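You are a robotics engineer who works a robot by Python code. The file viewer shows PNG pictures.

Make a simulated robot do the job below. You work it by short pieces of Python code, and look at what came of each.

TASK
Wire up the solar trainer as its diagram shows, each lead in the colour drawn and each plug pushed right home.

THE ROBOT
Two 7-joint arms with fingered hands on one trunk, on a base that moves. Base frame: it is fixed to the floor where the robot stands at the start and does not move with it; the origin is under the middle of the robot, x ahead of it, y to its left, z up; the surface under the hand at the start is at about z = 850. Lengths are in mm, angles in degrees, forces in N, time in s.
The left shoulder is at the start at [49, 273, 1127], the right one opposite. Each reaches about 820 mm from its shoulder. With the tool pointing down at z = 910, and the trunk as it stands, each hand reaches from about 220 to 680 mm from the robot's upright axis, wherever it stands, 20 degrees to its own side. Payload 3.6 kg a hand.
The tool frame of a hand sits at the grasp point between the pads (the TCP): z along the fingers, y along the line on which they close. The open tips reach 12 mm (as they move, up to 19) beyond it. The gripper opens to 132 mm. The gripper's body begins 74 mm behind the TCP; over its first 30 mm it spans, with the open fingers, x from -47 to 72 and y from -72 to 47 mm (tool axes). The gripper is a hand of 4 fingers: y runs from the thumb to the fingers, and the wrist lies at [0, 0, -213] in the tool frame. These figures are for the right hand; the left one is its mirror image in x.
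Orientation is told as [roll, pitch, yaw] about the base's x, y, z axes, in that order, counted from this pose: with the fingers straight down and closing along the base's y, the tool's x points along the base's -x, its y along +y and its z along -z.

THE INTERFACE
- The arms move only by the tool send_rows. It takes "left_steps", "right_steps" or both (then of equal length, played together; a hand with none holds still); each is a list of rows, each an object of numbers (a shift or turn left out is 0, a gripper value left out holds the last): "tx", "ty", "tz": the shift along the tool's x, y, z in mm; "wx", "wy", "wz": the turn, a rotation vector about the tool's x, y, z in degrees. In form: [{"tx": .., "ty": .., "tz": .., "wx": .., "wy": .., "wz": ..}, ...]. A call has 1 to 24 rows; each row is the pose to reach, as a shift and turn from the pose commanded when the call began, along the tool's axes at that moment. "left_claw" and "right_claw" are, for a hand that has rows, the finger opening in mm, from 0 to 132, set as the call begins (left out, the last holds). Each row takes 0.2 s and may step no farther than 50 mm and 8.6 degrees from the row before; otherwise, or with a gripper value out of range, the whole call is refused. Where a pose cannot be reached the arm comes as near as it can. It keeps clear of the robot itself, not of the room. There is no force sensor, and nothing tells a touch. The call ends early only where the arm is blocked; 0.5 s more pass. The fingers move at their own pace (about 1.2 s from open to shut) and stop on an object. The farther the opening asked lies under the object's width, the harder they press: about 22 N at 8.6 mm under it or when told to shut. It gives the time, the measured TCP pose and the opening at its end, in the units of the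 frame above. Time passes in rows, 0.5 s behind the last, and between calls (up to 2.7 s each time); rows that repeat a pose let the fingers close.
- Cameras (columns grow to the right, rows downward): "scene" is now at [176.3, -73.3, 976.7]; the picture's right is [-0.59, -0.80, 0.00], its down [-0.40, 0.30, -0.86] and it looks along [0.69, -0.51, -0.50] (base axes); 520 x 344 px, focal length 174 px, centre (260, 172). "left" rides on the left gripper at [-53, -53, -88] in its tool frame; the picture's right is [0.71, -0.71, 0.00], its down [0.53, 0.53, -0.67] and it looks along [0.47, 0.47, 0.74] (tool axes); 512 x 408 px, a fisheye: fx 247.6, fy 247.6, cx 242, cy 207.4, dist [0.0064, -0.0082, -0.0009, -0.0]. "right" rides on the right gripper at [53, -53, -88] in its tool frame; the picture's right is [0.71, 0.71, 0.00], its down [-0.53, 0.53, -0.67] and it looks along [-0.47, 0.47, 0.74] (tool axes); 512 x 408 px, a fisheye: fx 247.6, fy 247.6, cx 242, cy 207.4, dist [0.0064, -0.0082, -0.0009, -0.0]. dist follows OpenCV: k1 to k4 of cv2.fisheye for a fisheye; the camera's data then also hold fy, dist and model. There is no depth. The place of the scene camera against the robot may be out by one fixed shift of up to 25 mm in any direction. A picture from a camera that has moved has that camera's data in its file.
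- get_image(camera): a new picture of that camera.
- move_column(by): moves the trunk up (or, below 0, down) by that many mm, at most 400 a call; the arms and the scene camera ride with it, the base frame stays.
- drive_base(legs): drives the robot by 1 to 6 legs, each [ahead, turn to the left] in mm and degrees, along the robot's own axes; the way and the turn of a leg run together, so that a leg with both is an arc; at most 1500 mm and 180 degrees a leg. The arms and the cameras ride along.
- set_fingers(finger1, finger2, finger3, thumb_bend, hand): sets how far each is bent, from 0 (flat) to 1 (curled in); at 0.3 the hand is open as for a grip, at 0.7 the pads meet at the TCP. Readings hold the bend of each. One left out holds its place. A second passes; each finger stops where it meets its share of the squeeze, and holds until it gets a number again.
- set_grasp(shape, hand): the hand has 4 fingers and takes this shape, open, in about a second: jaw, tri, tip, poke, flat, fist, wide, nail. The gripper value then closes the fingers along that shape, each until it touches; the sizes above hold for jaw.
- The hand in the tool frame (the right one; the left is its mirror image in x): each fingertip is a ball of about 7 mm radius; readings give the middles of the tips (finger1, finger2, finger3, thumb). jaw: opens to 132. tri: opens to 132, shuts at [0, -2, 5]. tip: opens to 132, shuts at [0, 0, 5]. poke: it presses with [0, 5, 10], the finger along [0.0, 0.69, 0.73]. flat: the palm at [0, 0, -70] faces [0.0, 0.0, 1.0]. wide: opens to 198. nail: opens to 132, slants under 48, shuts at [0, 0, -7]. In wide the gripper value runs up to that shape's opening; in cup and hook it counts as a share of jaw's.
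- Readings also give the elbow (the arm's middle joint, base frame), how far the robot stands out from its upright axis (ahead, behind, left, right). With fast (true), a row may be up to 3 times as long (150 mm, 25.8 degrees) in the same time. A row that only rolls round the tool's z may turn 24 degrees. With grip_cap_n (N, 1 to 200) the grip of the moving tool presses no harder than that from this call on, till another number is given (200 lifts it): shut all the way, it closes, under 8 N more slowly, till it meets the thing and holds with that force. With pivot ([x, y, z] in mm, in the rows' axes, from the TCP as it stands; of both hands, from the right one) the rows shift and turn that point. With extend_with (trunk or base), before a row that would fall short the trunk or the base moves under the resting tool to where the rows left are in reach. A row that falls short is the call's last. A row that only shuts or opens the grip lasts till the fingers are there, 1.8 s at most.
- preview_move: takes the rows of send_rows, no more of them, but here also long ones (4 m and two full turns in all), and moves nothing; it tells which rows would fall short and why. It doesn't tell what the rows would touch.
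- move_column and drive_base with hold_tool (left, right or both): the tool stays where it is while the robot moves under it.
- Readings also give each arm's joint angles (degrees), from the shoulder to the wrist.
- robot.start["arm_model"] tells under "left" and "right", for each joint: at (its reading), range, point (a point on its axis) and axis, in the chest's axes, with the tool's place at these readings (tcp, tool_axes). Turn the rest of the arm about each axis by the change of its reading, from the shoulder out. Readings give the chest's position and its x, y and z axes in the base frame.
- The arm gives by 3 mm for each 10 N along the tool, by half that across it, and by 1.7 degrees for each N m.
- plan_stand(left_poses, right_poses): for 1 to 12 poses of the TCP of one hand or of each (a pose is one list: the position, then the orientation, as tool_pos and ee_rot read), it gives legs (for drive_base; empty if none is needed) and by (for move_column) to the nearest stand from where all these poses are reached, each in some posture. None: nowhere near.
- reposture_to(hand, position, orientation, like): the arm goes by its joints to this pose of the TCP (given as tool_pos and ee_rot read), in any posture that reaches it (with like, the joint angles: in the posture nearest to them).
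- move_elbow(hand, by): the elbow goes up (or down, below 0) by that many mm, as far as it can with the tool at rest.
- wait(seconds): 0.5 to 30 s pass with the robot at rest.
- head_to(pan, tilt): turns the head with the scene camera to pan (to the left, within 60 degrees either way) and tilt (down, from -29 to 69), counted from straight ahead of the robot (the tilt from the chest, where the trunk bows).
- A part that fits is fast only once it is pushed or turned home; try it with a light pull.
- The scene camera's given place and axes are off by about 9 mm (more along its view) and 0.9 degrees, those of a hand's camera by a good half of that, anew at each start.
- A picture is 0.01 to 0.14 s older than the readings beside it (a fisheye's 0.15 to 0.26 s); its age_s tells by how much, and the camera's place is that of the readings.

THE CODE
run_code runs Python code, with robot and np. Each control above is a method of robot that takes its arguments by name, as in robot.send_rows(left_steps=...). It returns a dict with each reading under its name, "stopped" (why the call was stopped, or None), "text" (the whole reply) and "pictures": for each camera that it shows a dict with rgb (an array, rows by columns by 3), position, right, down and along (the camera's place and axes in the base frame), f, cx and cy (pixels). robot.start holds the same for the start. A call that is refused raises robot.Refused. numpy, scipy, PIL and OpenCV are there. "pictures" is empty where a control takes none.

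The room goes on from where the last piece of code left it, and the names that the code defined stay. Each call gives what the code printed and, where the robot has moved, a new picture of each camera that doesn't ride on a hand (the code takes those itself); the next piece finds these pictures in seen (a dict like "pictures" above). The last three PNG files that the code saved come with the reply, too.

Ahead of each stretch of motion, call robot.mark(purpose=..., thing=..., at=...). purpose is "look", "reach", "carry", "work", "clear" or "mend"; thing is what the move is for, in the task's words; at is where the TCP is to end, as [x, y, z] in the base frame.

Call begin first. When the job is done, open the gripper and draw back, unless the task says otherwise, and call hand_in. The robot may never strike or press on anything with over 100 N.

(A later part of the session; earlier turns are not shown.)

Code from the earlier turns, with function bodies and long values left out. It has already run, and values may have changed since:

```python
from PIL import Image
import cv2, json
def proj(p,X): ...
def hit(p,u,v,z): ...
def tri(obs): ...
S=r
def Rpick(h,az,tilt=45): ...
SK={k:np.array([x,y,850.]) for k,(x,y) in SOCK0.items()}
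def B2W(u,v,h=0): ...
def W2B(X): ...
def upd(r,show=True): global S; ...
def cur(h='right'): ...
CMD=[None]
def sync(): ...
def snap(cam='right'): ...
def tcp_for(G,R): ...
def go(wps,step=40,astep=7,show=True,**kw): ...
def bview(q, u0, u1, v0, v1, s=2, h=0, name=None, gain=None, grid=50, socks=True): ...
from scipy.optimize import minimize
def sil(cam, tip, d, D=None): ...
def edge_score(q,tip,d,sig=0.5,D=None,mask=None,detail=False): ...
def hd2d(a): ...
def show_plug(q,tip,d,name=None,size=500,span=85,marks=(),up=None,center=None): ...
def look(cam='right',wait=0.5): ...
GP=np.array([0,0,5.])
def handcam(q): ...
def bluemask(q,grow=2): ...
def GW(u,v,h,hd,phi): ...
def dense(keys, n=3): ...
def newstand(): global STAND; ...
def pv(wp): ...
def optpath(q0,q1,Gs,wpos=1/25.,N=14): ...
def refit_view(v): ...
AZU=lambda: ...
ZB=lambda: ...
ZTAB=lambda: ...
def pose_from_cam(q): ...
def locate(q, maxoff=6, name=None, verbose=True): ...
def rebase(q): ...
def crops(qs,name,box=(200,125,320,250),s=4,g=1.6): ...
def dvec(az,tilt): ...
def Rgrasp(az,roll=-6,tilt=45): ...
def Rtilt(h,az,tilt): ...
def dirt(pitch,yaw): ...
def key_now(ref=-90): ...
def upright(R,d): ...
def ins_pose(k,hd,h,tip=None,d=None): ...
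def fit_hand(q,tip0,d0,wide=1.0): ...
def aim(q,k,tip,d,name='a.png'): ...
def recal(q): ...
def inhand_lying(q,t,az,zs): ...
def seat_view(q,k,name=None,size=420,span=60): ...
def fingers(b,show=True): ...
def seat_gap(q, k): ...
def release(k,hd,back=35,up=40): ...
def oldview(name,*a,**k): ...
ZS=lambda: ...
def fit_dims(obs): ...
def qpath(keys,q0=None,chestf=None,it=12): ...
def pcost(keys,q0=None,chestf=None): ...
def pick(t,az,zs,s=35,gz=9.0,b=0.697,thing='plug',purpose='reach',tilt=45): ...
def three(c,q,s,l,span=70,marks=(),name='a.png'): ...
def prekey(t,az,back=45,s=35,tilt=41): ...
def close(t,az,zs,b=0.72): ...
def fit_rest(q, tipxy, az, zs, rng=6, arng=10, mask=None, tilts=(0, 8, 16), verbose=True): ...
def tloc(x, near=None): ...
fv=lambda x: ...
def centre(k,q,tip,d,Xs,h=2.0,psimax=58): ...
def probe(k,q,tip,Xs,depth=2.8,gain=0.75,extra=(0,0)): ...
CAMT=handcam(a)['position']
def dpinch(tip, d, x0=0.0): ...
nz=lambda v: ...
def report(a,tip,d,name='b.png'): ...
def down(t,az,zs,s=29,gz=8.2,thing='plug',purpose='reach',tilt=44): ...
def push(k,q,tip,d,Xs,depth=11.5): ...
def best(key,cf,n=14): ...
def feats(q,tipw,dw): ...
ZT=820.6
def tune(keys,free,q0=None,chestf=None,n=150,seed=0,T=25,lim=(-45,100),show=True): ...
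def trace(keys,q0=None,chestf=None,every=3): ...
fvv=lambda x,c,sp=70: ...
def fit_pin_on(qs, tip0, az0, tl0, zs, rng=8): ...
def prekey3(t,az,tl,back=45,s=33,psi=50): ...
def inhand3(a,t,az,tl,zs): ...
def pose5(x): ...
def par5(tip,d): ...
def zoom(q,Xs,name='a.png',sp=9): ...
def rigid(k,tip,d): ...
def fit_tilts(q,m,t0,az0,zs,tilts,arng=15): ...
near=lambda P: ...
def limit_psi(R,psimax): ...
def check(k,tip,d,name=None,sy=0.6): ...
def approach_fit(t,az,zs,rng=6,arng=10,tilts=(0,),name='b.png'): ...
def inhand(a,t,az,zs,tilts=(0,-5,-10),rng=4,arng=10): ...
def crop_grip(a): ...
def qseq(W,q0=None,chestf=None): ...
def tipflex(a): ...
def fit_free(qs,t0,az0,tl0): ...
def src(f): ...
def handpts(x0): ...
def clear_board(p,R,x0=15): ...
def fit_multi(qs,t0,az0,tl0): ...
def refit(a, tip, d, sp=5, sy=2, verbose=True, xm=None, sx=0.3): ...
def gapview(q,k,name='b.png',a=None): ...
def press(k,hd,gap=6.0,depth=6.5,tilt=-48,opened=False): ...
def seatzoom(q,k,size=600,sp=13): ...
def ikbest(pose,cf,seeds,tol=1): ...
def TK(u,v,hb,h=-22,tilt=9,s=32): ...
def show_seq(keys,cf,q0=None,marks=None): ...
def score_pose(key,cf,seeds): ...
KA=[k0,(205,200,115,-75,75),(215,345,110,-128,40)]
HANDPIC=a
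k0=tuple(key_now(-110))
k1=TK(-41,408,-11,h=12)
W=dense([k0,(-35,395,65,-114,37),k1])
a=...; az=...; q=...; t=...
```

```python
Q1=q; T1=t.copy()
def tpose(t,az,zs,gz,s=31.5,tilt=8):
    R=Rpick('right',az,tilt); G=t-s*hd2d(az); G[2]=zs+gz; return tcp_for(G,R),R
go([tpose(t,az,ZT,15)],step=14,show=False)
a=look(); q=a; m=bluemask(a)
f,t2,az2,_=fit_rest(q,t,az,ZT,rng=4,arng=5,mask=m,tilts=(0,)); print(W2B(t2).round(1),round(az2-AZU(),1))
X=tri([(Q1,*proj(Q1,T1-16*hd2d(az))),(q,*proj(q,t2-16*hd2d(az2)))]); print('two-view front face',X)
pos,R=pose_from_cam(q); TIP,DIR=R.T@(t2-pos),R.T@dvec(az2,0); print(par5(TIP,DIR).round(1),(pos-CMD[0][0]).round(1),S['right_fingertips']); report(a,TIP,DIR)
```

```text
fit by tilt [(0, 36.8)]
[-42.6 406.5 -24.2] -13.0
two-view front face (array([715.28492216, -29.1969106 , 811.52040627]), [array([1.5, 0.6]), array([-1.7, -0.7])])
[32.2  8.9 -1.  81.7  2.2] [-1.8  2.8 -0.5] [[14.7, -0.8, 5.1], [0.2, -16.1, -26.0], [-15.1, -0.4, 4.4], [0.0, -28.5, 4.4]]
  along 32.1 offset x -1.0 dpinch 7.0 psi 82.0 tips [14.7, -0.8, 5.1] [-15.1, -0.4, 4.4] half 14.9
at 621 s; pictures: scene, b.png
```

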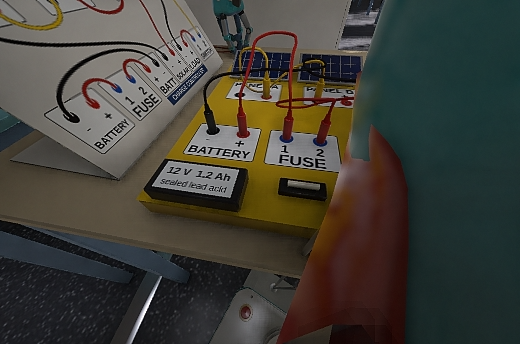

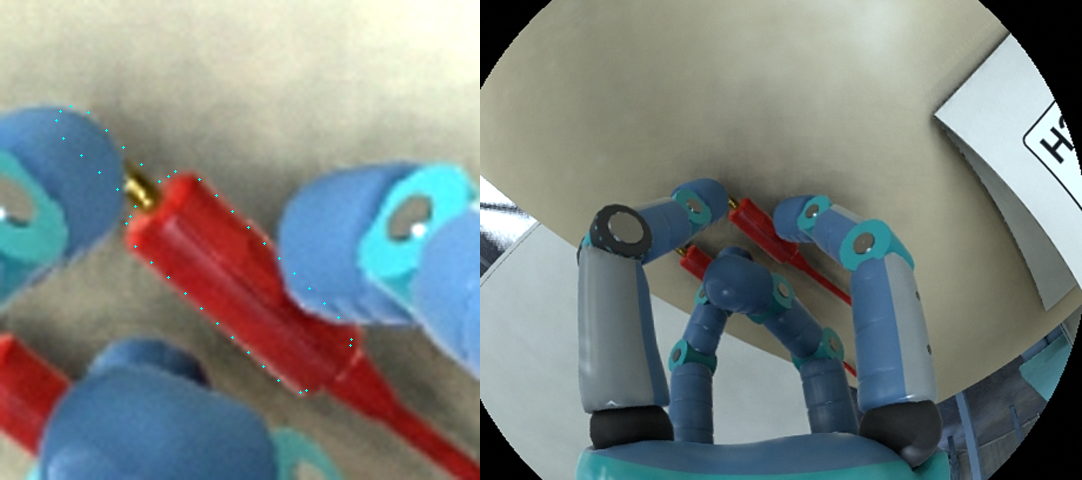

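```python
p_,R=CMD[0]; e0=cur()[0]-p_
go([(p_-[0,0,7.5]-0.4*R[:,0],R)],step=3,show=False)
a=look(); q=a; m=bluemask(a); print('give by readings',(cur()[0]-CMD[0][0]-e0).round(1),S['right_fingertips'])
pos,R=pose_from_cam(q); print('G over table',((pos+R@GP)[2]-ZT).round(1))
for tl_ in (0,7,14):
    f,t3,az3,_=fit_rest(q,t2,az2,ZT,rng=4,arng=5,mask=m,tilts=(tl_,),verbose=False); TIP,DIR=R.T@(t3-pos),R.T@dvec(az3,tl_); print(tl_,round(f,1),par5(TIP,DIR).round(1))
report(a,TIP,DIR)
```

```text
give by readings [-1.9 -0.8  0.8] [[14.7, -0.8, 5.1], [0.2, -16.1, -26.0], [-15.1, -0.4, 4.4], [-0.5, -28.3, 5.3]]
G over table 7.7
0 34.1 [31.9  2.  -4.6 81.7  8.9]
7 33.9 [32.4  0.1 -3.8 74.6  5.1]
14 33.9 [32.7 -1.9 -2.8 67.6  1.9]
  along 32.6 offset x -2.8 dpinch -6.9 psi 68.0 tips [14.7, -0.8, 5.1] [-15.1, -0.4, 4.4] half 14.9
at 624 s; pictures: scene, b.png
```

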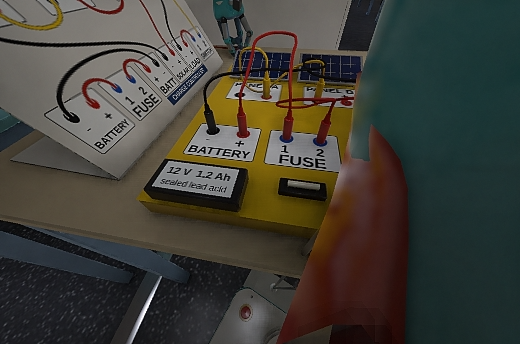

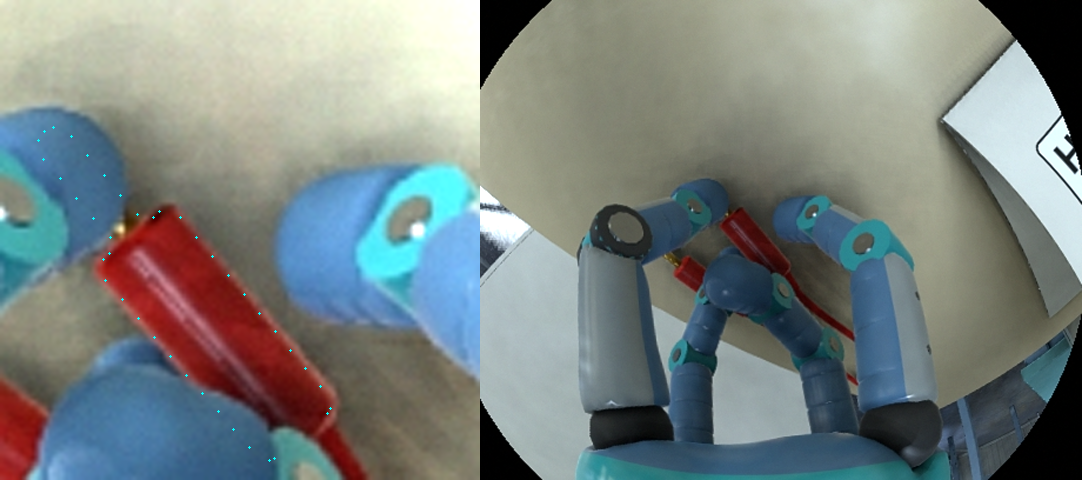

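```python
fingers(0.695)
a=look(wait=0); f_=S['right_fingertips']; print(f_); xm=(f_[0][0]+f_[2][0])/2
t1,d1=refit(a,TIP,DIR,xm=xm,sy=3); report(a,t1,d1)
```

```text
tips [11.0, 0.2, 6.2] [-10.0, -0.1, 7.1]
[[11.0, 0.2, 6.2], [0.2, -16.1, -26.0], [-10.0, -0.1, 7.1], [-0.5, -28.3, 5.3]]
  refit along,delta,x,psi,yaw [33.5 -6.5  0.4 65.3  4. ] tip [  2.7 -33.1  13.1] score 30.0
  along 33.5 offset x 0.4 dpinch -5.7 psi 65.0 tips [11.0, 0.2, 6.2] [-10.0, -0.1, 7.1] half 10.5
at 625 s; pictures: scene, b.png
```

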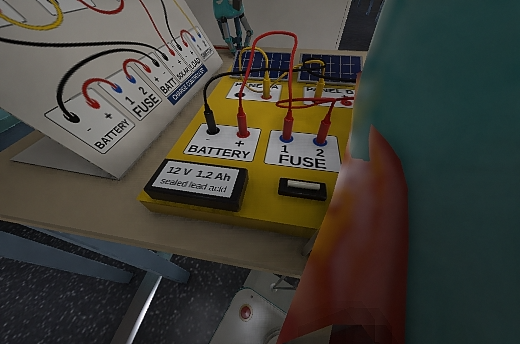

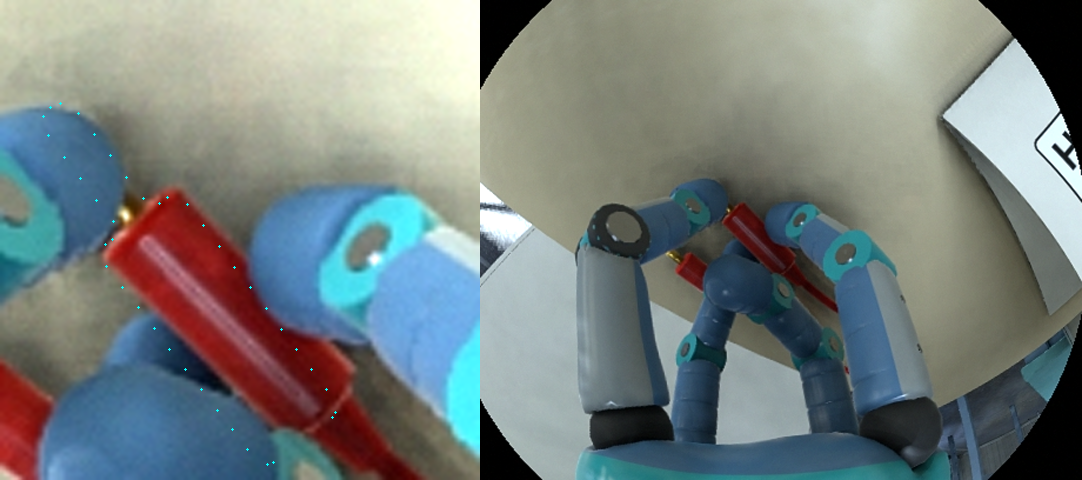

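```python
def fingermask(a):
    m=bluemask(a).copy(); qt=handcam(a); keep=np.zeros(m.shape,np.uint8); f=S['right_fingertips']
    th=np.array(f[3],float)
    for P_,r_ in ((th,8.5),(th+[0,-6,-9],9.5),(th+[0,-12,-18],10)):
        u,v=proj(qt,P_); cv2.circle(keep,(int(round(u)),int(round(v))),int(247.6*r_/np.linalg.norm(P_-CAMT))+1,1,-1)
    m[:165][keep[:165]==0]=0
    return m
def refit(a,tip,d,sp=5,sy=2,verbose=True,xm=None,sx=0.3,wide=False):
    qt=handcam(a); m=fingermask(a); x0=par5(tip,d); mu=x0.copy()
    if xm is not None:
        r=tip-30*d-CAMT; tip=tip+r*(xm-x0[2])/r[0]; mu=par5(tip,d)
    sg=np.array([1.5,2.5,sx,sp,sy]); sc_=np.array([.6,.6,.3,2,1.5])
    def sc(y,sig):
        x=mu+y*sc_; return -edge_score(qt,*pose5(x),sig,None,m)+0.35*np.sum(((x-mu)/sg)**2)
    rs=[]; st=[[0,0,0,0,0],[0,2,0,0,0],[0,-2,0,0,0],[0,0,0,3,0],[0,0,0,-2,0],[0,0,0,0,2],[0,0,0,0,-2]]
    if wide: st+=[[0,5,0,0,0],[0,-5,0,0,0],[0,5,0,3,0],[0,5,0,-3,0],[3,0,0,0,0],[-3,0,0,0,0]]
    for y0 in st:
        y=np.array(y0,float)
        for sig in (1.0,0.4): r=minimize(sc,y,args=(sig,),method='Nelder-Mead',options=dict(initial_simplex=y+np.vstack([0*y,np.eye(5)*0.9]),xatol=.03,fatol=.004,maxfev=400)); y=r.x
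        rs.append((r.fun,y))
    f,y=min(rs,key=lambda t:t[0]); x=mu+y*sc_; t1,d1=pose5(x)
    if verbose: print('  refit along,delta,x,psi,yaw',x.round(1),'tip',t1.round(1),'score',round(-f,1))
    return t1,d1
TIP,DIR=refit(a,*pose5(np.array([33,-2,0.5,68,0.])),sy=3,wide=True); report(a,TIP,DIR)
```

```text
refit along,delta,x,psi,yaw [33.2 -0.9  0.4 72.8 -1. ] tip [ -0.1 -32.   13.9] score 34.3
  along 33.2 offset x 0.4 dpinch -0.2 psi 73.0 tips [11.0, 0.2, 6.2] [-10.0, -0.1, 7.1] half 10.5
at 625 s; pictures: b.png
```

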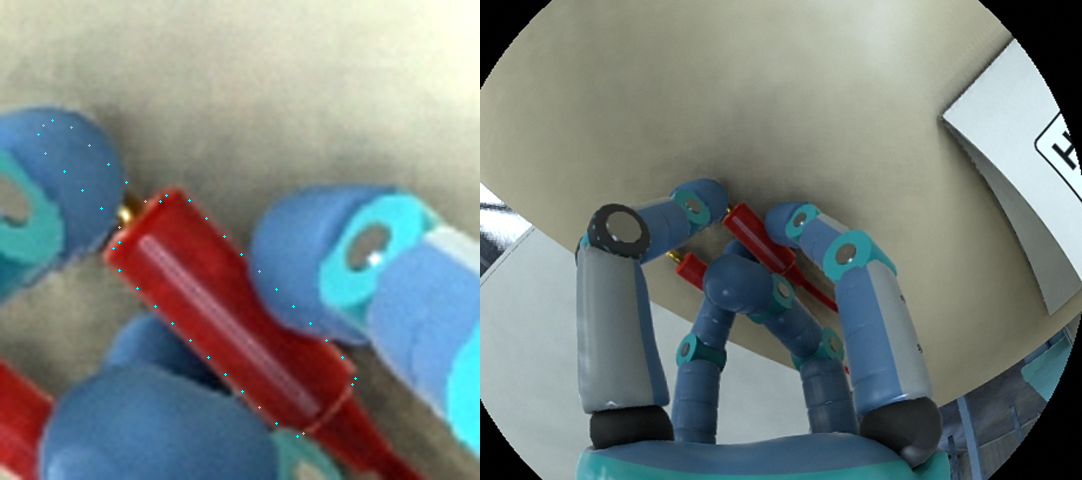

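```python
p_,R=CMD[0]; k='B+'
robot.mark(purpose="carry",thing="red lead's first plug to PANEL B +",at=list((SK[k]+[0,0,45]).round()))
go([(p_+[0,0,20],R)],step=10,show=False)
a=look(wait=0); t1,d1=refit(a,TIP,DIR); report(a,t1,d1,'a.png')
def thumb(b):
    r=upd(robot.set_fingers(thumb_bend=b,hand='right'),False); print('  tips',r['right_fingertips'])
thumb(0.622)
a=look(wait=0); x=par5(t1,d1); x[3]=55; TIP,DIR=refit(a,*pose5(x),sp=8,wide=True); report(a,TIP,DIR)
```

```text
refit along,delta,x,psi,yaw [33.3 -1.7  0.2 77.2 -0.7] tip [ -0.2 -32.8  10.7] score 30.8
  along 33.3 offset x 0.2 dpinch -1.3 psi 77.0 tips [9.5, 0.3, 5.1] [-11.4, 0.0, 6.3] half 10.45
  tips [[7.3, 0.4, 5.3], [0.2, -16.1, -26.0], [-6.9, 0.0, 6.3], [0.2, -18.3, 5.3]]
  refit along,delta,x,psi,yaw [33.9 -0.9  0.3 43.8  1.7] tip [  1.3 -24.   28.9] score 18.3
  along 33.9 offset x 0.3 dpinch -0.3 psi 44.0 tips [7.3, 0.4, 5.3] [-6.9, 0.0, 6.3] half 7.1
at 628 s; pictures: scene, a.png, b.png
```

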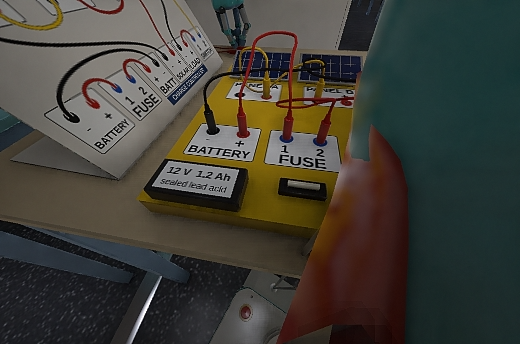

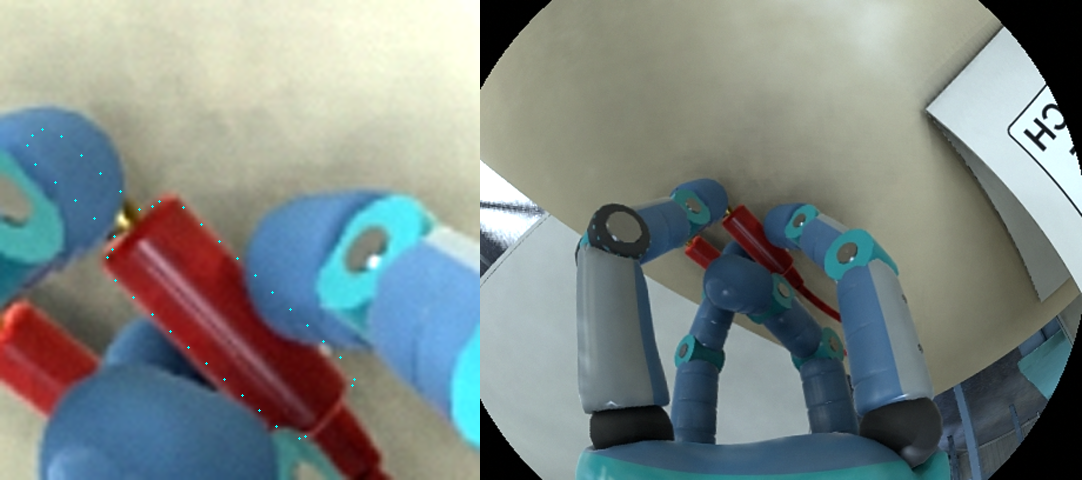

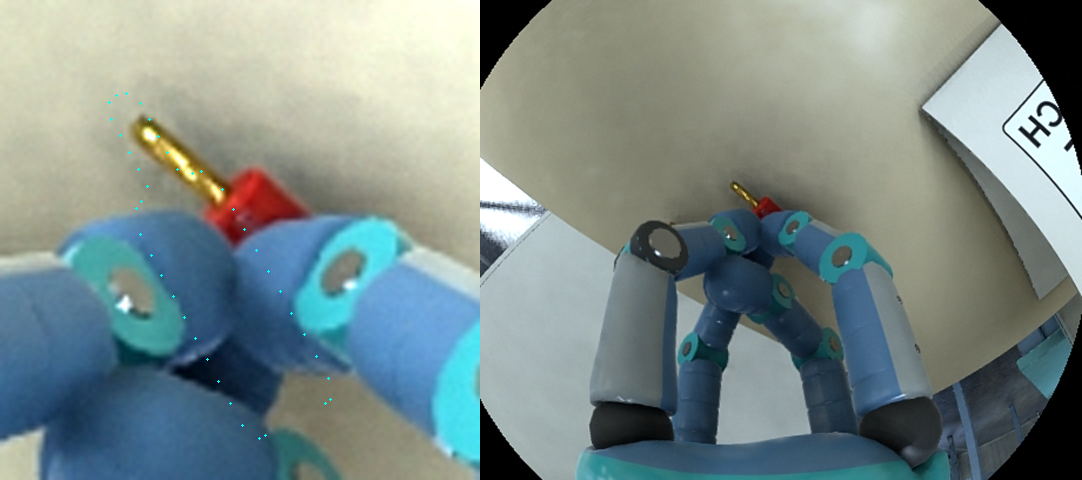

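```python
robot.mark(purpose="mend",thing="red lead's first plug",at=list((CMD[0][0]-[0,0,20]).round()))
upd(robot.set_fingers(finger1=0.645,finger3=0.645,thumb_bend=0.579,hand='right'),False)
a=look(); q=a; rebase(q); m=bluemask(a)
X=hit(q,180+135/4-0.5,125+122/4-0.5,ZT+5.7); print(W2B(X).round(1))
f,t,az,_=fit_rest(q,X,az2,ZT,rng=4,arng=10,mask=m,tilts=(0,)); print(W2B(t).round(1),round(az-AZU(),1))
pos,R=pose_from_cam(q); TIP,DIR=R.T@(t-pos),R.T@dvec(az,0); print(par5(TIP,DIR).round(1),'G over table',((pos+R@GP)[2]-ZT).round(1)); report(a,TIP,DIR)
```

```text
[-50.7 408.4 -24.2]
  fit by tilt [(0, 47.3)]
[-51.2 408.6 -24.2] -7.9
[22.6 21.1  1.  81.6 -2.9] G over table 26.8
  along 22.5 offset x 1.0 dpinch 23.2 psi 82.0 tips [16.5, 0.1, 5.2] [-16.1, 1.0, 5.1] half 16.3
at 629 s; pictures: scene, b.png
```

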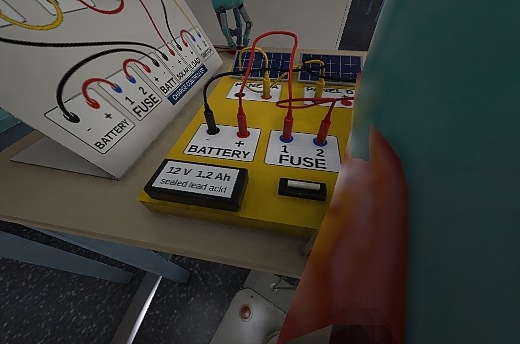

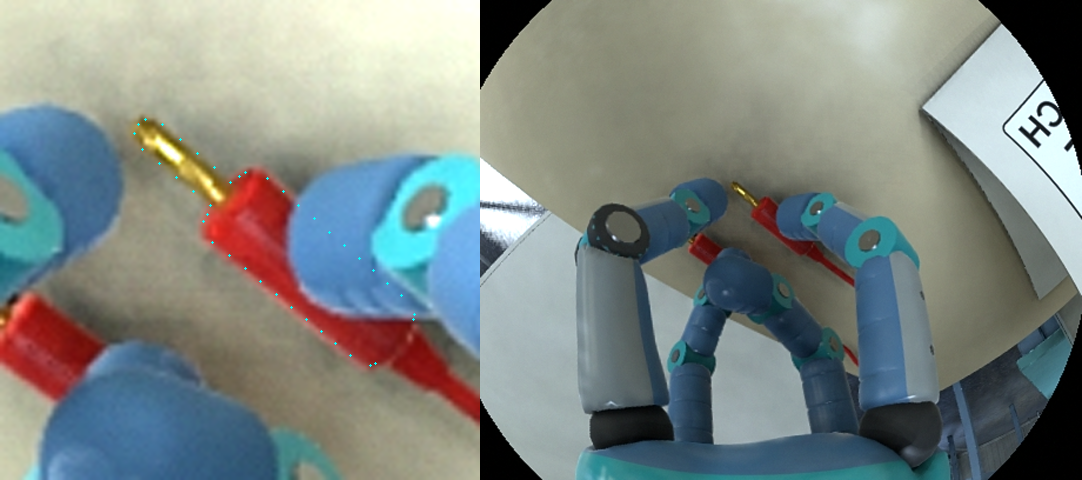

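```python
go([tpose(t,az,ZT,15,s=31),tpose(t,az,ZT,7.8,s=31)],step=5,show=False)
a=look(wait=0); pos,R=pose_from_cam(a); print('G over table',((pos+R@GP)[2]-ZT).round(1),S['right_joint angles'])
f,t3,az3,_=fit_rest(a,t,az,ZT,rng=4,arng=5,mask=bluemask(a),tilts=(13,),verbose=False); TIP,DIR=R.T@(t3-pos),R.T@dvec(az3,13); print(round(f,1),par5(TIP,DIR).round(1)); report(a,TIP,DIR,'a.png')
x=par5(TIP,DIR)
if abs(x[2])<4 and 29<x[0]<36:
    fingers(0.695); a=look(wait=0); f_=S['right_fingertips']
    TIP,DIR=refit(a,*pose5(np.array([33,-0.5,(f_[0][0]+f_[2][0])/2,70,0.])),sy=3,wide=True); report(a,TIP,DIR)
```

```text
G over table 8.1 [60.4, 57.9, -65.8, 35.0, 88.7, -83.1, -24.4]
40.6 [31.2 -0.8  1.9 69.3 -3. ]
  along 31.1 offset x 1.9 dpinch 2.8 psi 69.0 tips [16.5, 0.1, 5.2] [-16.1, 1.0, 5.1] half 16.3
  tips [9.6, -0.5, 6.8] [-10.3, -0.6, 7.1]
  refit along,delta,x,psi,yaw [31.3  3.1  0.  70.5  0.9] tip [  0.5 -28.5  18.4] score 33.8
  along 31.3 offset x 0.0 dpinch 3.1 psi 71.0 tips [9.6, -0.5, 6.8] [-10.3, -0.6, 7.1] half 9.95
at 632 s; pictures: scene, a.png, b.png
```

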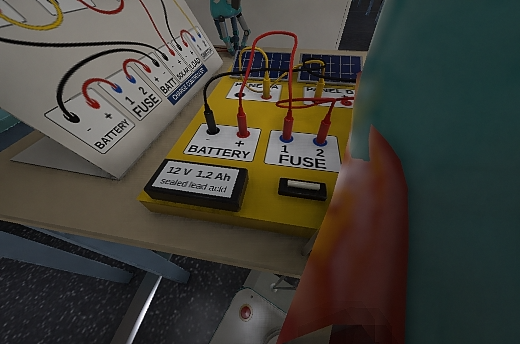

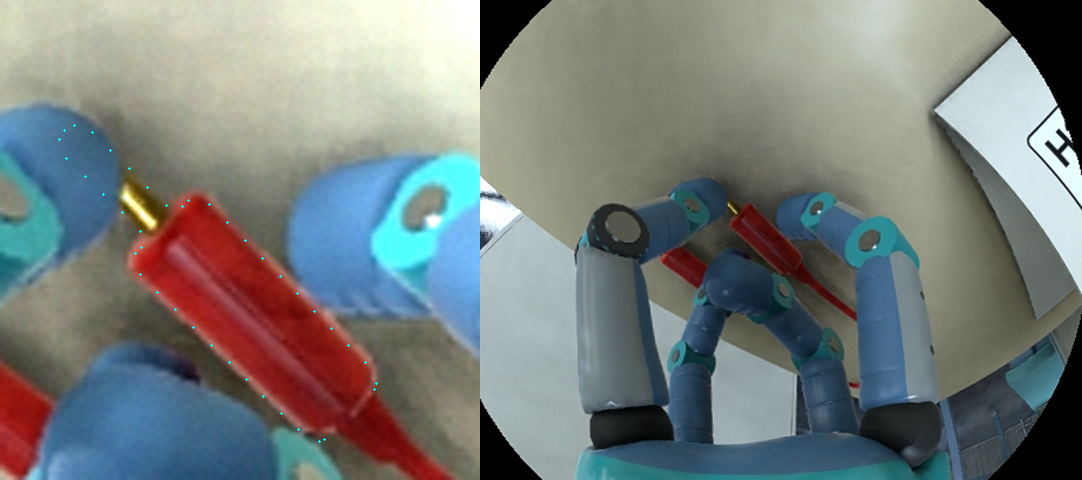

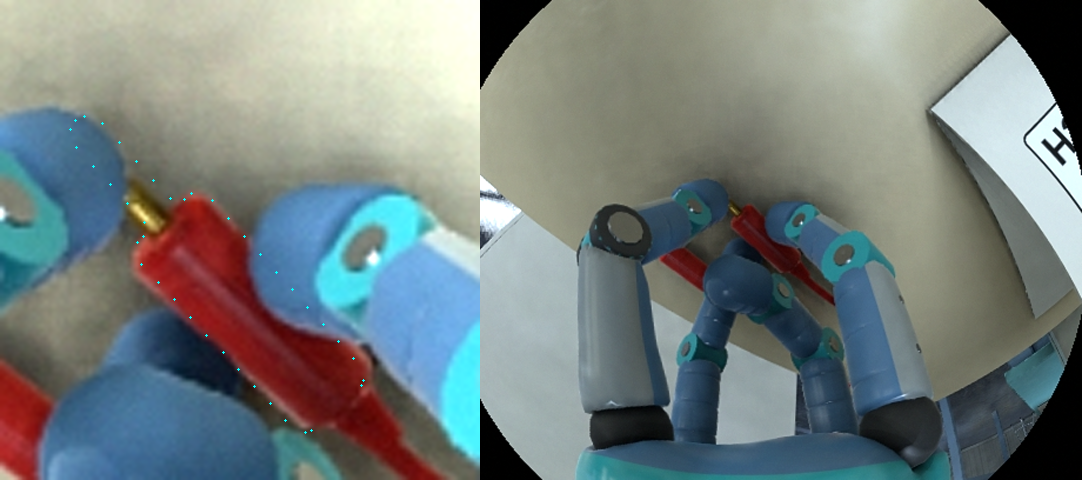

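```python
fingers(0.655,False)
p_,R=CMD[0]; go([(p_-[0,0,2.2]-1.5*hd2d(az),R)],step=3,show=False)
a=look(wait=0); report(a,TIP,DIR,'a.png')
fingers(0.695); a=look(wait=0); f_=S['right_fingertips']; print(f_,(cur()[0]-CMD[0][0]).round(1))
TIP,DIR=refit(a,*pose5(np.array([33,-0.5,(f_[0][0]+f_[2][0])/2,70,0.])),sy=3,wide=True); report(a,TIP,DIR)
```

```text
along 31.3 offset x 0.0 dpinch 3.1 psi 71.0 tips [14.4, 0.0, 5.4] [-9.7, 0.8, 7.5] half 12.05
  tips [9.4, 0.0, 6.2] [-11.3, -0.2, 6.9]
[[9.4, 0.0, 6.2], [0.2, -16.1, -26.0], [-11.3, -0.2, 6.9], [0.4, -28.2, 4.7]] [-0.  -1.   3.7]
  refit along,delta,x,psi,yaw [30.1  1.8 -1.  67.7  2.6] tip [  0.4 -27.1  18.1] score 30.0
  along 30.0 offset x -1.0 dpinch -0.1 psi 68.0 tips [9.4, 0.0, 6.2] [-11.3, -0.2, 6.9] half 10.35
at 636 s; pictures: scene, a.png, b.png
```

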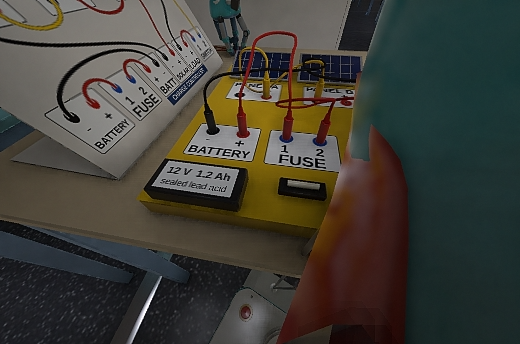

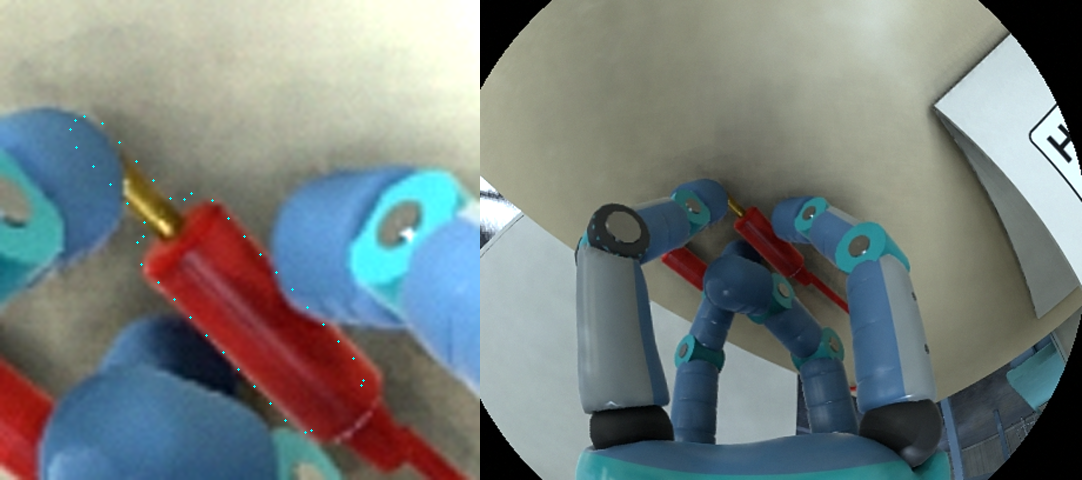

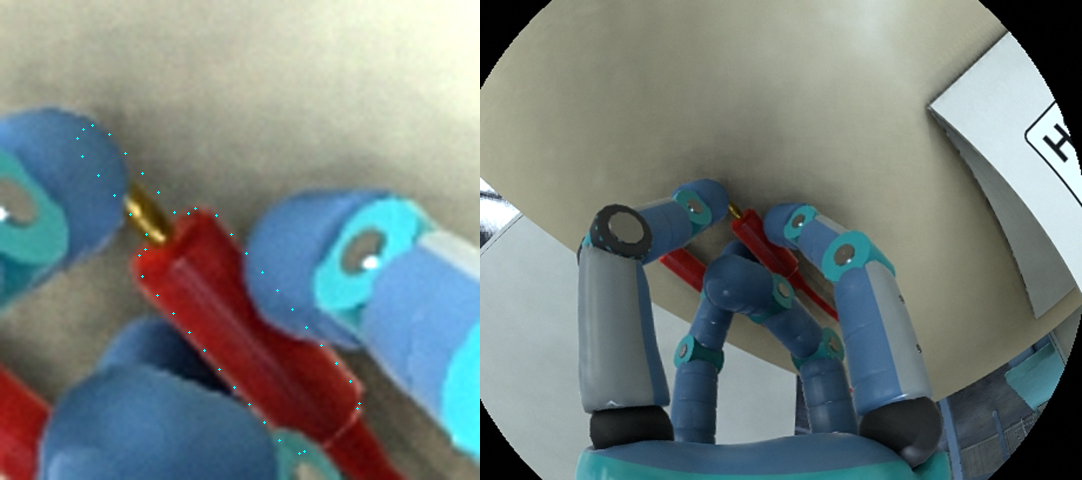

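```python
k='AM+'
robot.mark(purpose="carry",thing="red lead's first plug to AMMETER +",at=list((SK[k]+[0,0,45]).round()))
k0=tuple(key_now(-110)); print(np.round(k0,1))
W=dense([k0,(k0[0]+3,k0[1]-2,k0[2]+20,k0[3],k0[4]),(-25,375,12,-118,45),(20,335,15,-112,50)])
go(W,step=25,show=False)
a=look(); TIP,DIR=refit(a,TIP,DIR,wide=True); report(a,TIP,DIR); print(S['right_joint angles'])
```

```text
[ -83.4  413.   -24.3 -112.5   37. ]
  refit along,delta,x,psi,yaw [30.2  0.8 -1.  59.2  6.4] tip [  2.4 -25.4  21.1] score 29.1
  along 30.1 offset x -1.0 dpinch -1.1 psi 59.0 tips [12.6, 0.1, 9.4] [-7.8, -0.3, 3.7] half 10.2
[39.8, 96.0, -61.5, 99.6, 94.5, -59.4, 1.5]
at 638 s; pictures: scene, b.png
```

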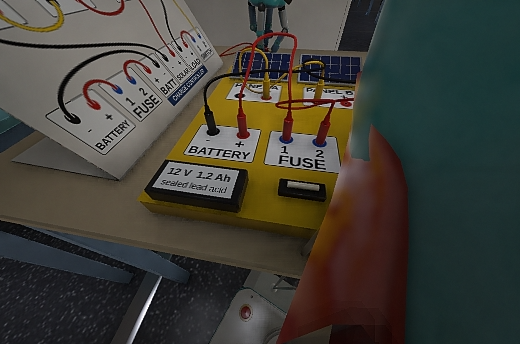

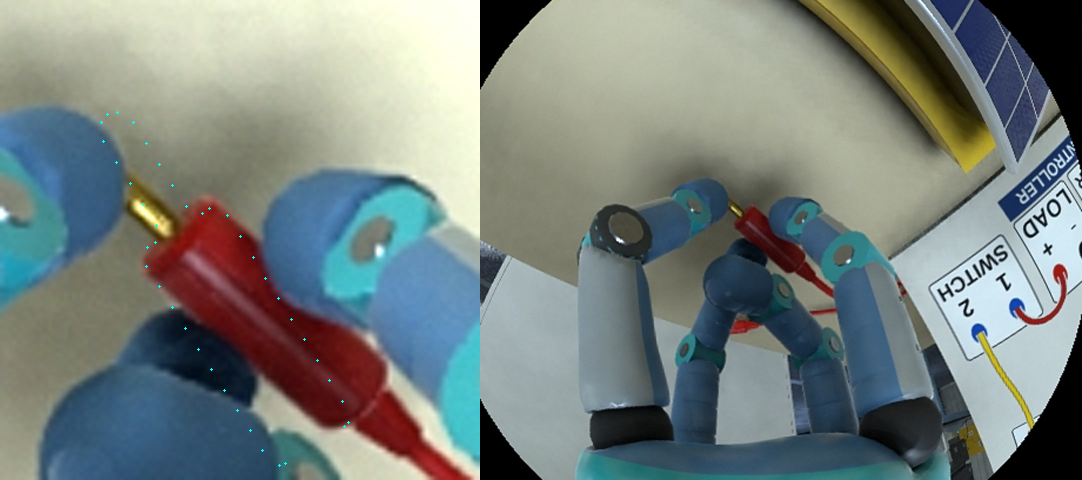

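```python
TIP,DIR=refit(a,*pose5(np.array([30,0.5,2.4,74,-3.])),sy=4,wide=True); report(a,TIP,DIR); print(S['right_fingertips'],S['right_bend'])
```

```text
refit along,delta,x,psi,yaw [30.   1.7  2.2 74.6 -3.9] tip [  0.2 -28.4  14.6] score 39.6
  along 29.9 offset x 2.2 dpinch 5.7 psi 75.0 tips [12.6, 0.1, 9.4] [-7.8, -0.3, 3.7] half 10.2
[[12.6, 0.1, 9.4], [0.2, -16.1, -26.0], [-7.8, -0.3, 3.7], [0.4, -28.2, 4.7]] [0.65, 0.92, 0.7, 0.57]
at 638 s; pictures: b.png
```

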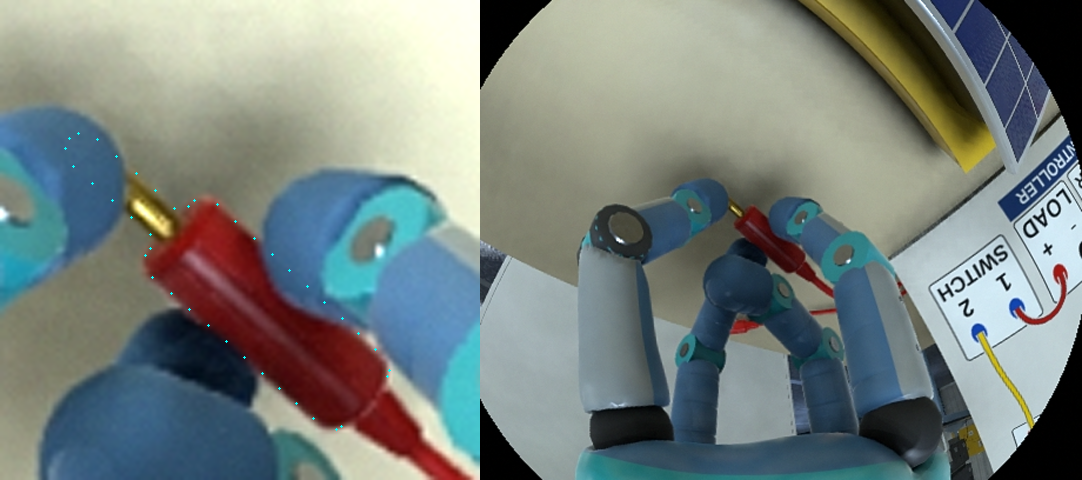

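```python
r=upd(robot.drive_base(legs=[[0,-22]])); newstand(); sync()
print(np.round(key_now(-130),1))
a=look(); TIP,DIR=refit(a,TIP,DIR,xm=(S['right_fingertips'][0][0]+S['right_fingertips'][2][0])/2); report(a,TIP,DIR)
s_=snap('scene')
```

```text
t 640.3 stop None pos [559.2, -325.0, 871.5] [5.2, -0.1, -44.0] q [39.7, 96.1, -61.4, 99.6, 94.5, -59.4, 1.5] elb [345.8, -511.9, 1205.8] chest [-58.7, -77.0, 1168.1] [-61.5, -77.7, 33.5]
[ 265.9  342.6   16.1 -134.    50.2]
  refit along,delta,x,psi,yaw [30.8  1.2  2.8 71.2 -2.4] tip [  1.5 -28.8  16.1] score 37.9
  along 30.7 offset x 2.8 dpinch 6.7 psi 71.0 tips [12.6, 0.1, 9.4] [-6.7, 0.3, 3.9] half 9.65
at 642 s; pictures: scene, b.png
```

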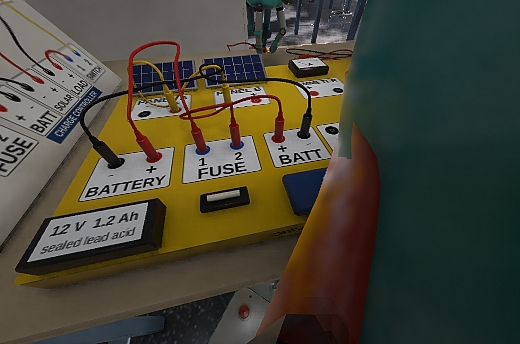

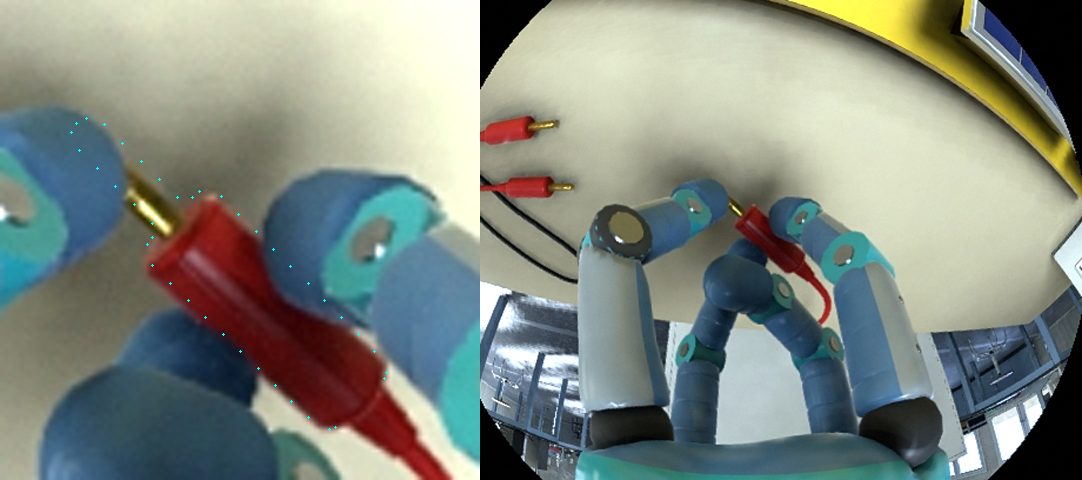

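```python
r=upd(robot.move_column(by=125,hold_tool='right')); sync()
k0=tuple(key_now(-130)); 
K=[k0,(300,290,55,-125,42),(360,225,62,-112,30),(392,207,45,AZU(),23)]
trace(K,every=2); W=dense(K)
if pv(W):
    go(W,step=30,show=False)
    a=look(); TIP,DIR=refit(a,TIP,DIR,xm=(S['right_fingertips'][0][0]+S['right_fingertips'][2][0])/2); report(a,TIP,DIR)
    q=locate(a,maxoff=10)
```

```text
t 644.8 stop None pos [558.9, -325.1, 870.1] [5.0, -0.2, -43.8] q [33.4, 81.3, -66.9, 86.7, 86.2, -49.5, 0.8] elb [365.0, -489.7, 1251.1] chest [-60.3, -78.3, 1290.9] [-61.5, -77.7, 33.5]
[283. 314.  47.] [ 34.  87. -67.  95.  86. -54.   1.] 0.0
[324. 260.  64.] [ 33.  93. -70. 108.  82. -60.   0.] 0.0
[369. 218.  64.] [ 32.  95. -73. 117.  74. -66.  -0.] 0.0
[390. 207.  50.] [ 30.  93. -75. 118.  69. -69.  -1.] 0.0
  preview 8 rows: every row is in reach
  refit along,delta,x,psi,yaw [32.   1.   3.  66.4 -2.2] tip [  1.8 -28.9  18.7] score 33.9
  along 31.9 offset x 3.0 dpinch 7.0 psi 66.0 tips [12.6, 0.1, 9.4] [-6.7, 0.3, 3.9] half 9.65
located by 3 sockets: shift [-0.3 -0.2  0.4] rot [-0.02  0.04 -0.02] rms 0.02
at 648 s; pictures: scene, b.png
```

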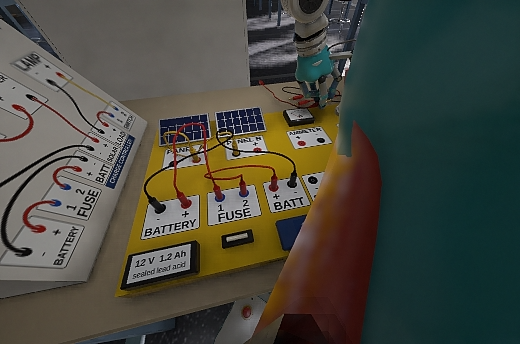

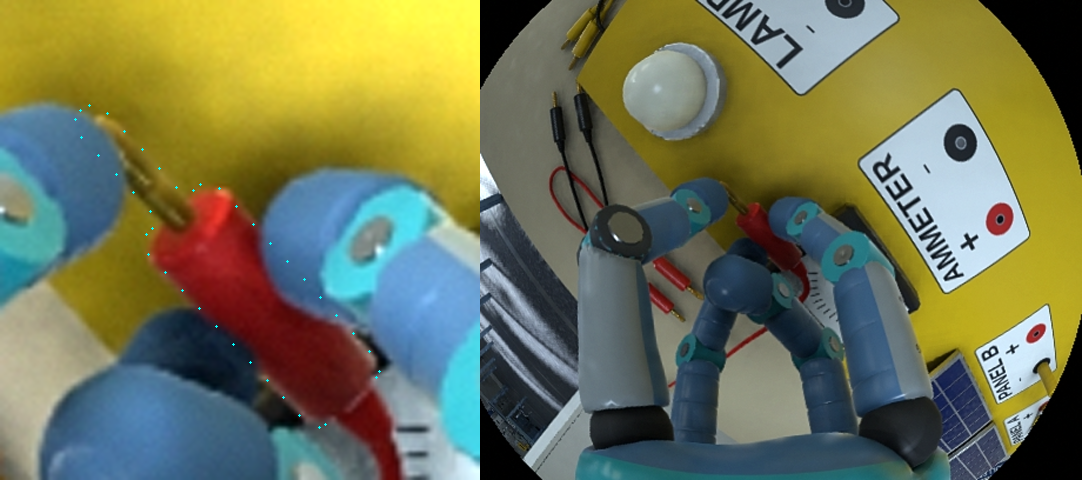

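```python
im=a['rgb'][135:245,185:295]; im=(255*np.clip(im/200.,0,1)**0.7).astype(np.uint8); im=cv2.resize(im,None,fx=8,fy=8,interpolation=cv2.INTER_CUBIC)
qt=handcam(a); m=fingermask(a)
for ps in (62,68,74,80,86):
    t1,d1=refit(a,*pose5(np.array([31,2,3.0,ps,-2.])),sp=0.5,sy=4,wide=False)
Image.fromarray(im).save('a.png')
bview(q,280,480,150,270,s=5,h=20,name='b.png',grid=10)
```

```text
refit along,delta,x,psi,yaw [30.8  2.3  2.8 62.1 -2.3] tip [  1.6 -26.1  21.5] score 35.7
  refit along,delta,x,psi,yaw [31.9  1.2  3.  67.9 -1.5] tip [  2.1 -29.1  18.1] score 34.0
  refit along,delta,x,psi,yaw [30.7  2.6  2.8 74.   0.9] tip [  3.3 -28.8  16. ] score 33.4
  refit along,delta,x,psi,yaw [29.8  2.6  2.7 80.   4.4] tip [  5.  -28.8  12.7] score 34.3
  refit along,delta,x,psi,yaw [29.7  2.6  2.9 86.   6.9] tip [  6.5 -29.3   9.7] score 35.1
at 648 s; pictures: a.png, b.png
```

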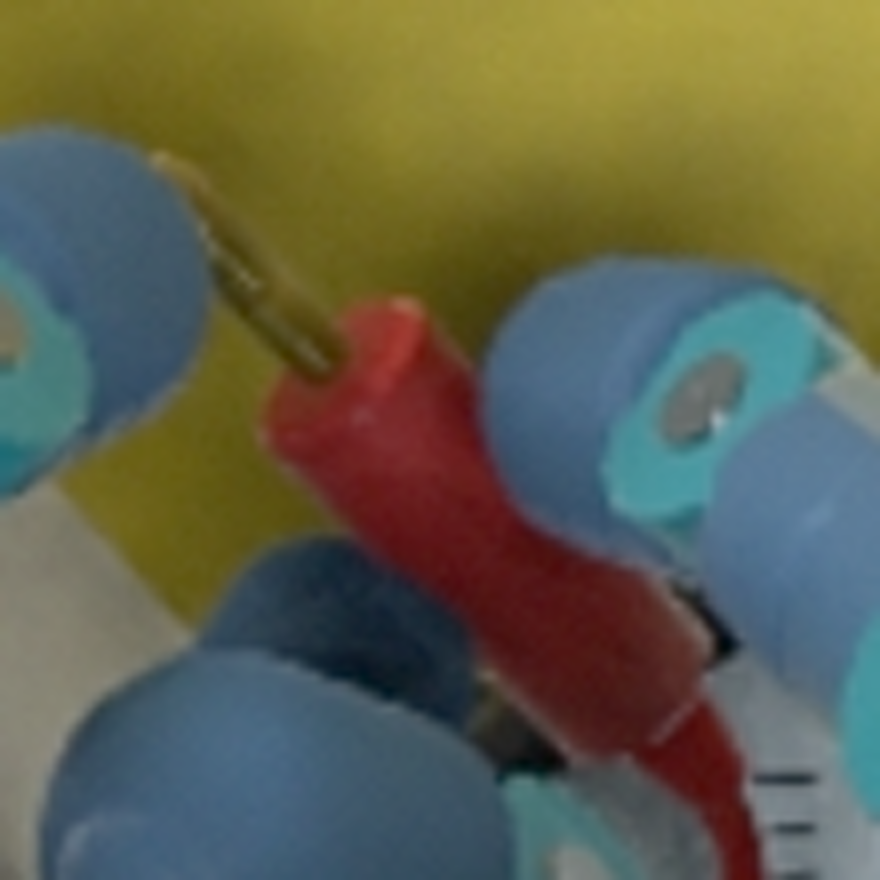

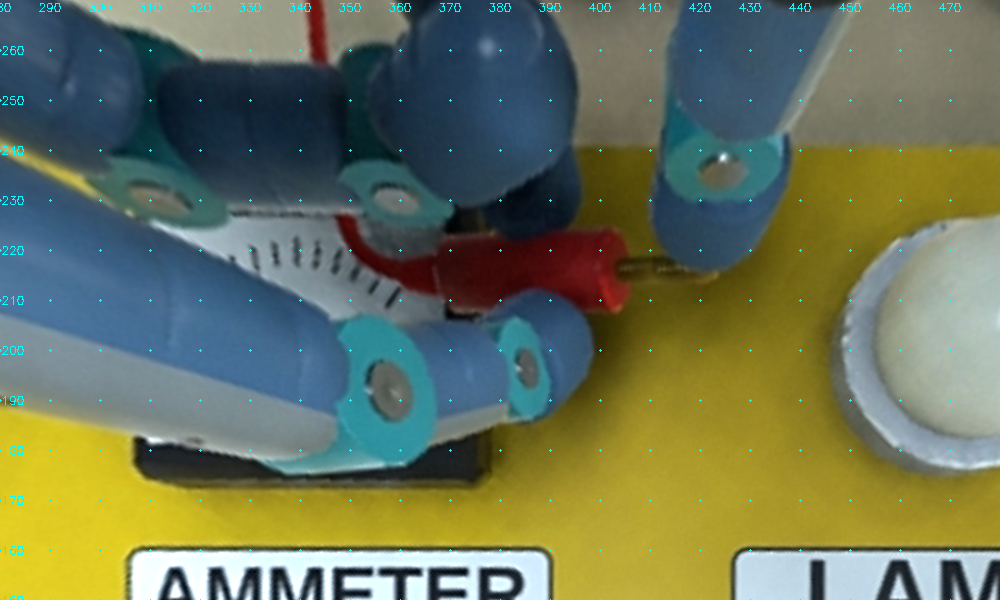

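```python
rebase(q); print(np.round(key_now(-105),1))
robot.mark(purpose="carry",thing="red plug: turn it in the pinch on the ammeter's edge",at=list(GW(399,207,18,AZU(),23)[0].round()))
go([GW(399,207,36,AZU(),23),GW(399,207,24,AZU(),23)],step=4,show=False)
a=look(); q=locate(a); pos,R=pose_from_cam(q); print(W2B(pos+R@GP).round(1),S['right_fingertips'])
def handzoom(a,name='a.png',fit=None,s=7):
    im=a['rgb'][125:250,180:305]; im=(255*np.clip(im/max(150.,np.percentile(im.max(2),95)),0,1)**0.75).astype(np.uint8); im=cv2.resize(im,None,fx=s,fy=s,interpolation=cv2.INTER_CUBIC)
    if fit is not None:
        for u,w in (proj(handcam(a),sil(CAMT,*fit)[0])-[180,125]+0.5)*s: cv2.circle(im,(int(u),int(w)),1,(0,255,255),-1)
    if name: Image.fromarray(im).save(name)
    return im
t1,d1=refit(a,*pose5(np.array([30,2,3.0,68,2.])),sp=8,sy=4,wide=True); handzoom(a,fit=(t1,d1)); report(a,t1,d1)
```

```text
[ 391.1  206.6   45.  -104.7   23.1]
located by 3 sockets: shift [ 0.1 -0.2 -0.8] rot [ 0.04 -0.05 -0.03] rms 0.03
[399.5 207.6  24.5] [[12.6, 0.1, 9.4], [0.2, -16.1, -26.0], [-6.7, 0.3, 3.9], [0.4, -28.2, 4.7]]
  refit along,delta,x,psi,yaw [30.1  2.4  3.  65.5  3. ] tip [  4.5 -26.4  19.6] score 41.9
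  along 30.2 offset x 3.0 dpinch 8.4 psi 65.0 tips [12.6, 0.1, 9.4] [-6.7, 0.3, 3.9] half 9.65
at 651 s; pictures: scene, a.png, b.png
```

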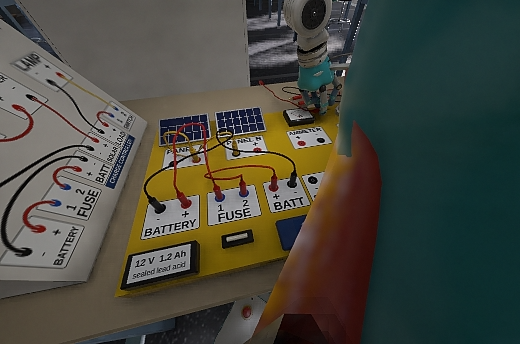

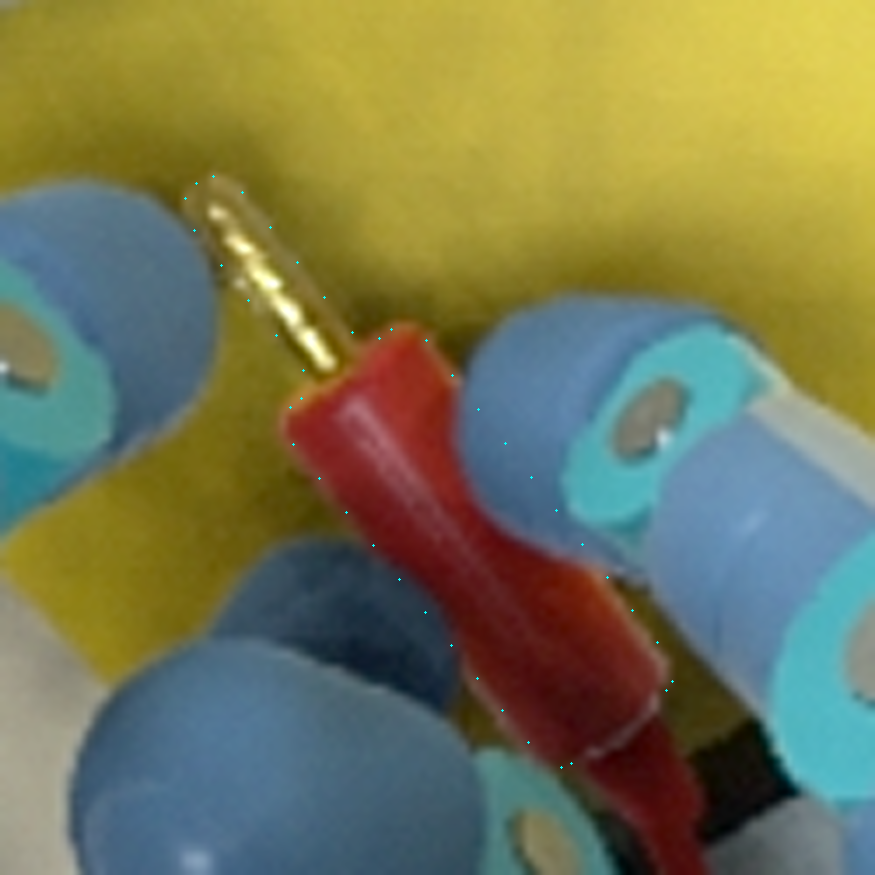

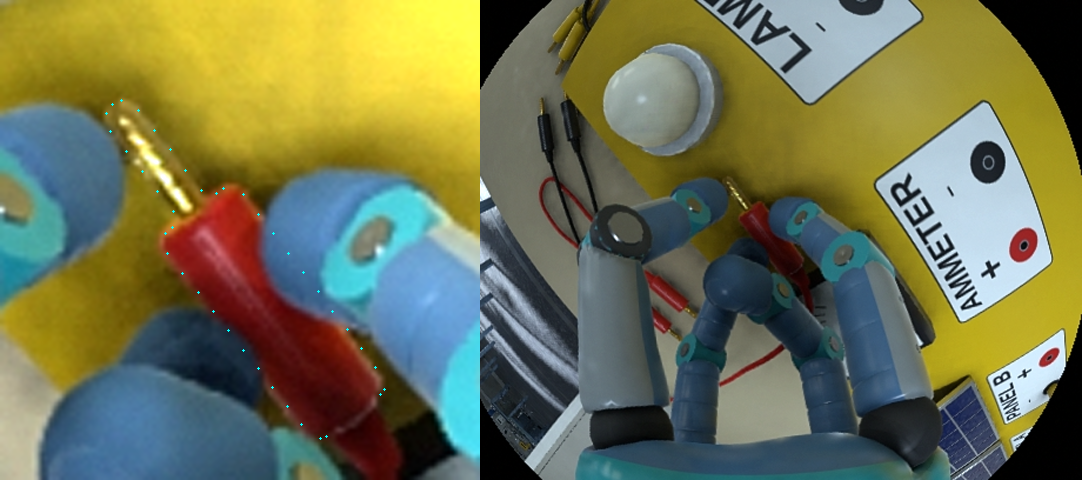

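```python
go([GW(399,207,17.5,AZU(),23)],step=3,show=False)
a=look(); q=locate(a); pos,R=pose_from_cam(q); print(W2B(pos+R@GP).round(1),S['right_fingertips'])
TIP,DIR=refit(a,*pose5(np.array([30,2.2,3.0,52,2.])),sp=6,sy=4,wide=True); handzoom(a,fit=(TIP,DIR))
```

```text
located by 3 sockets: shift [-1.  -0.7 -0.4] rot [ 0.04 -0.   -0.03] rms 0.01
[399.6 206.9  18.4] [[5.9, -0.6, 5.5], [0.2, -16.1, -26.0], [-7.8, 0.1, 5.0], [0.4, -28.2, 4.7]]
  refit along,delta,x,psi,yaw [30.3  2.9  3.1 55.6 -3.5] tip [  1.2 -23.3  24.6] score 24.1
at 653 s; pictures: scene, a.png
```

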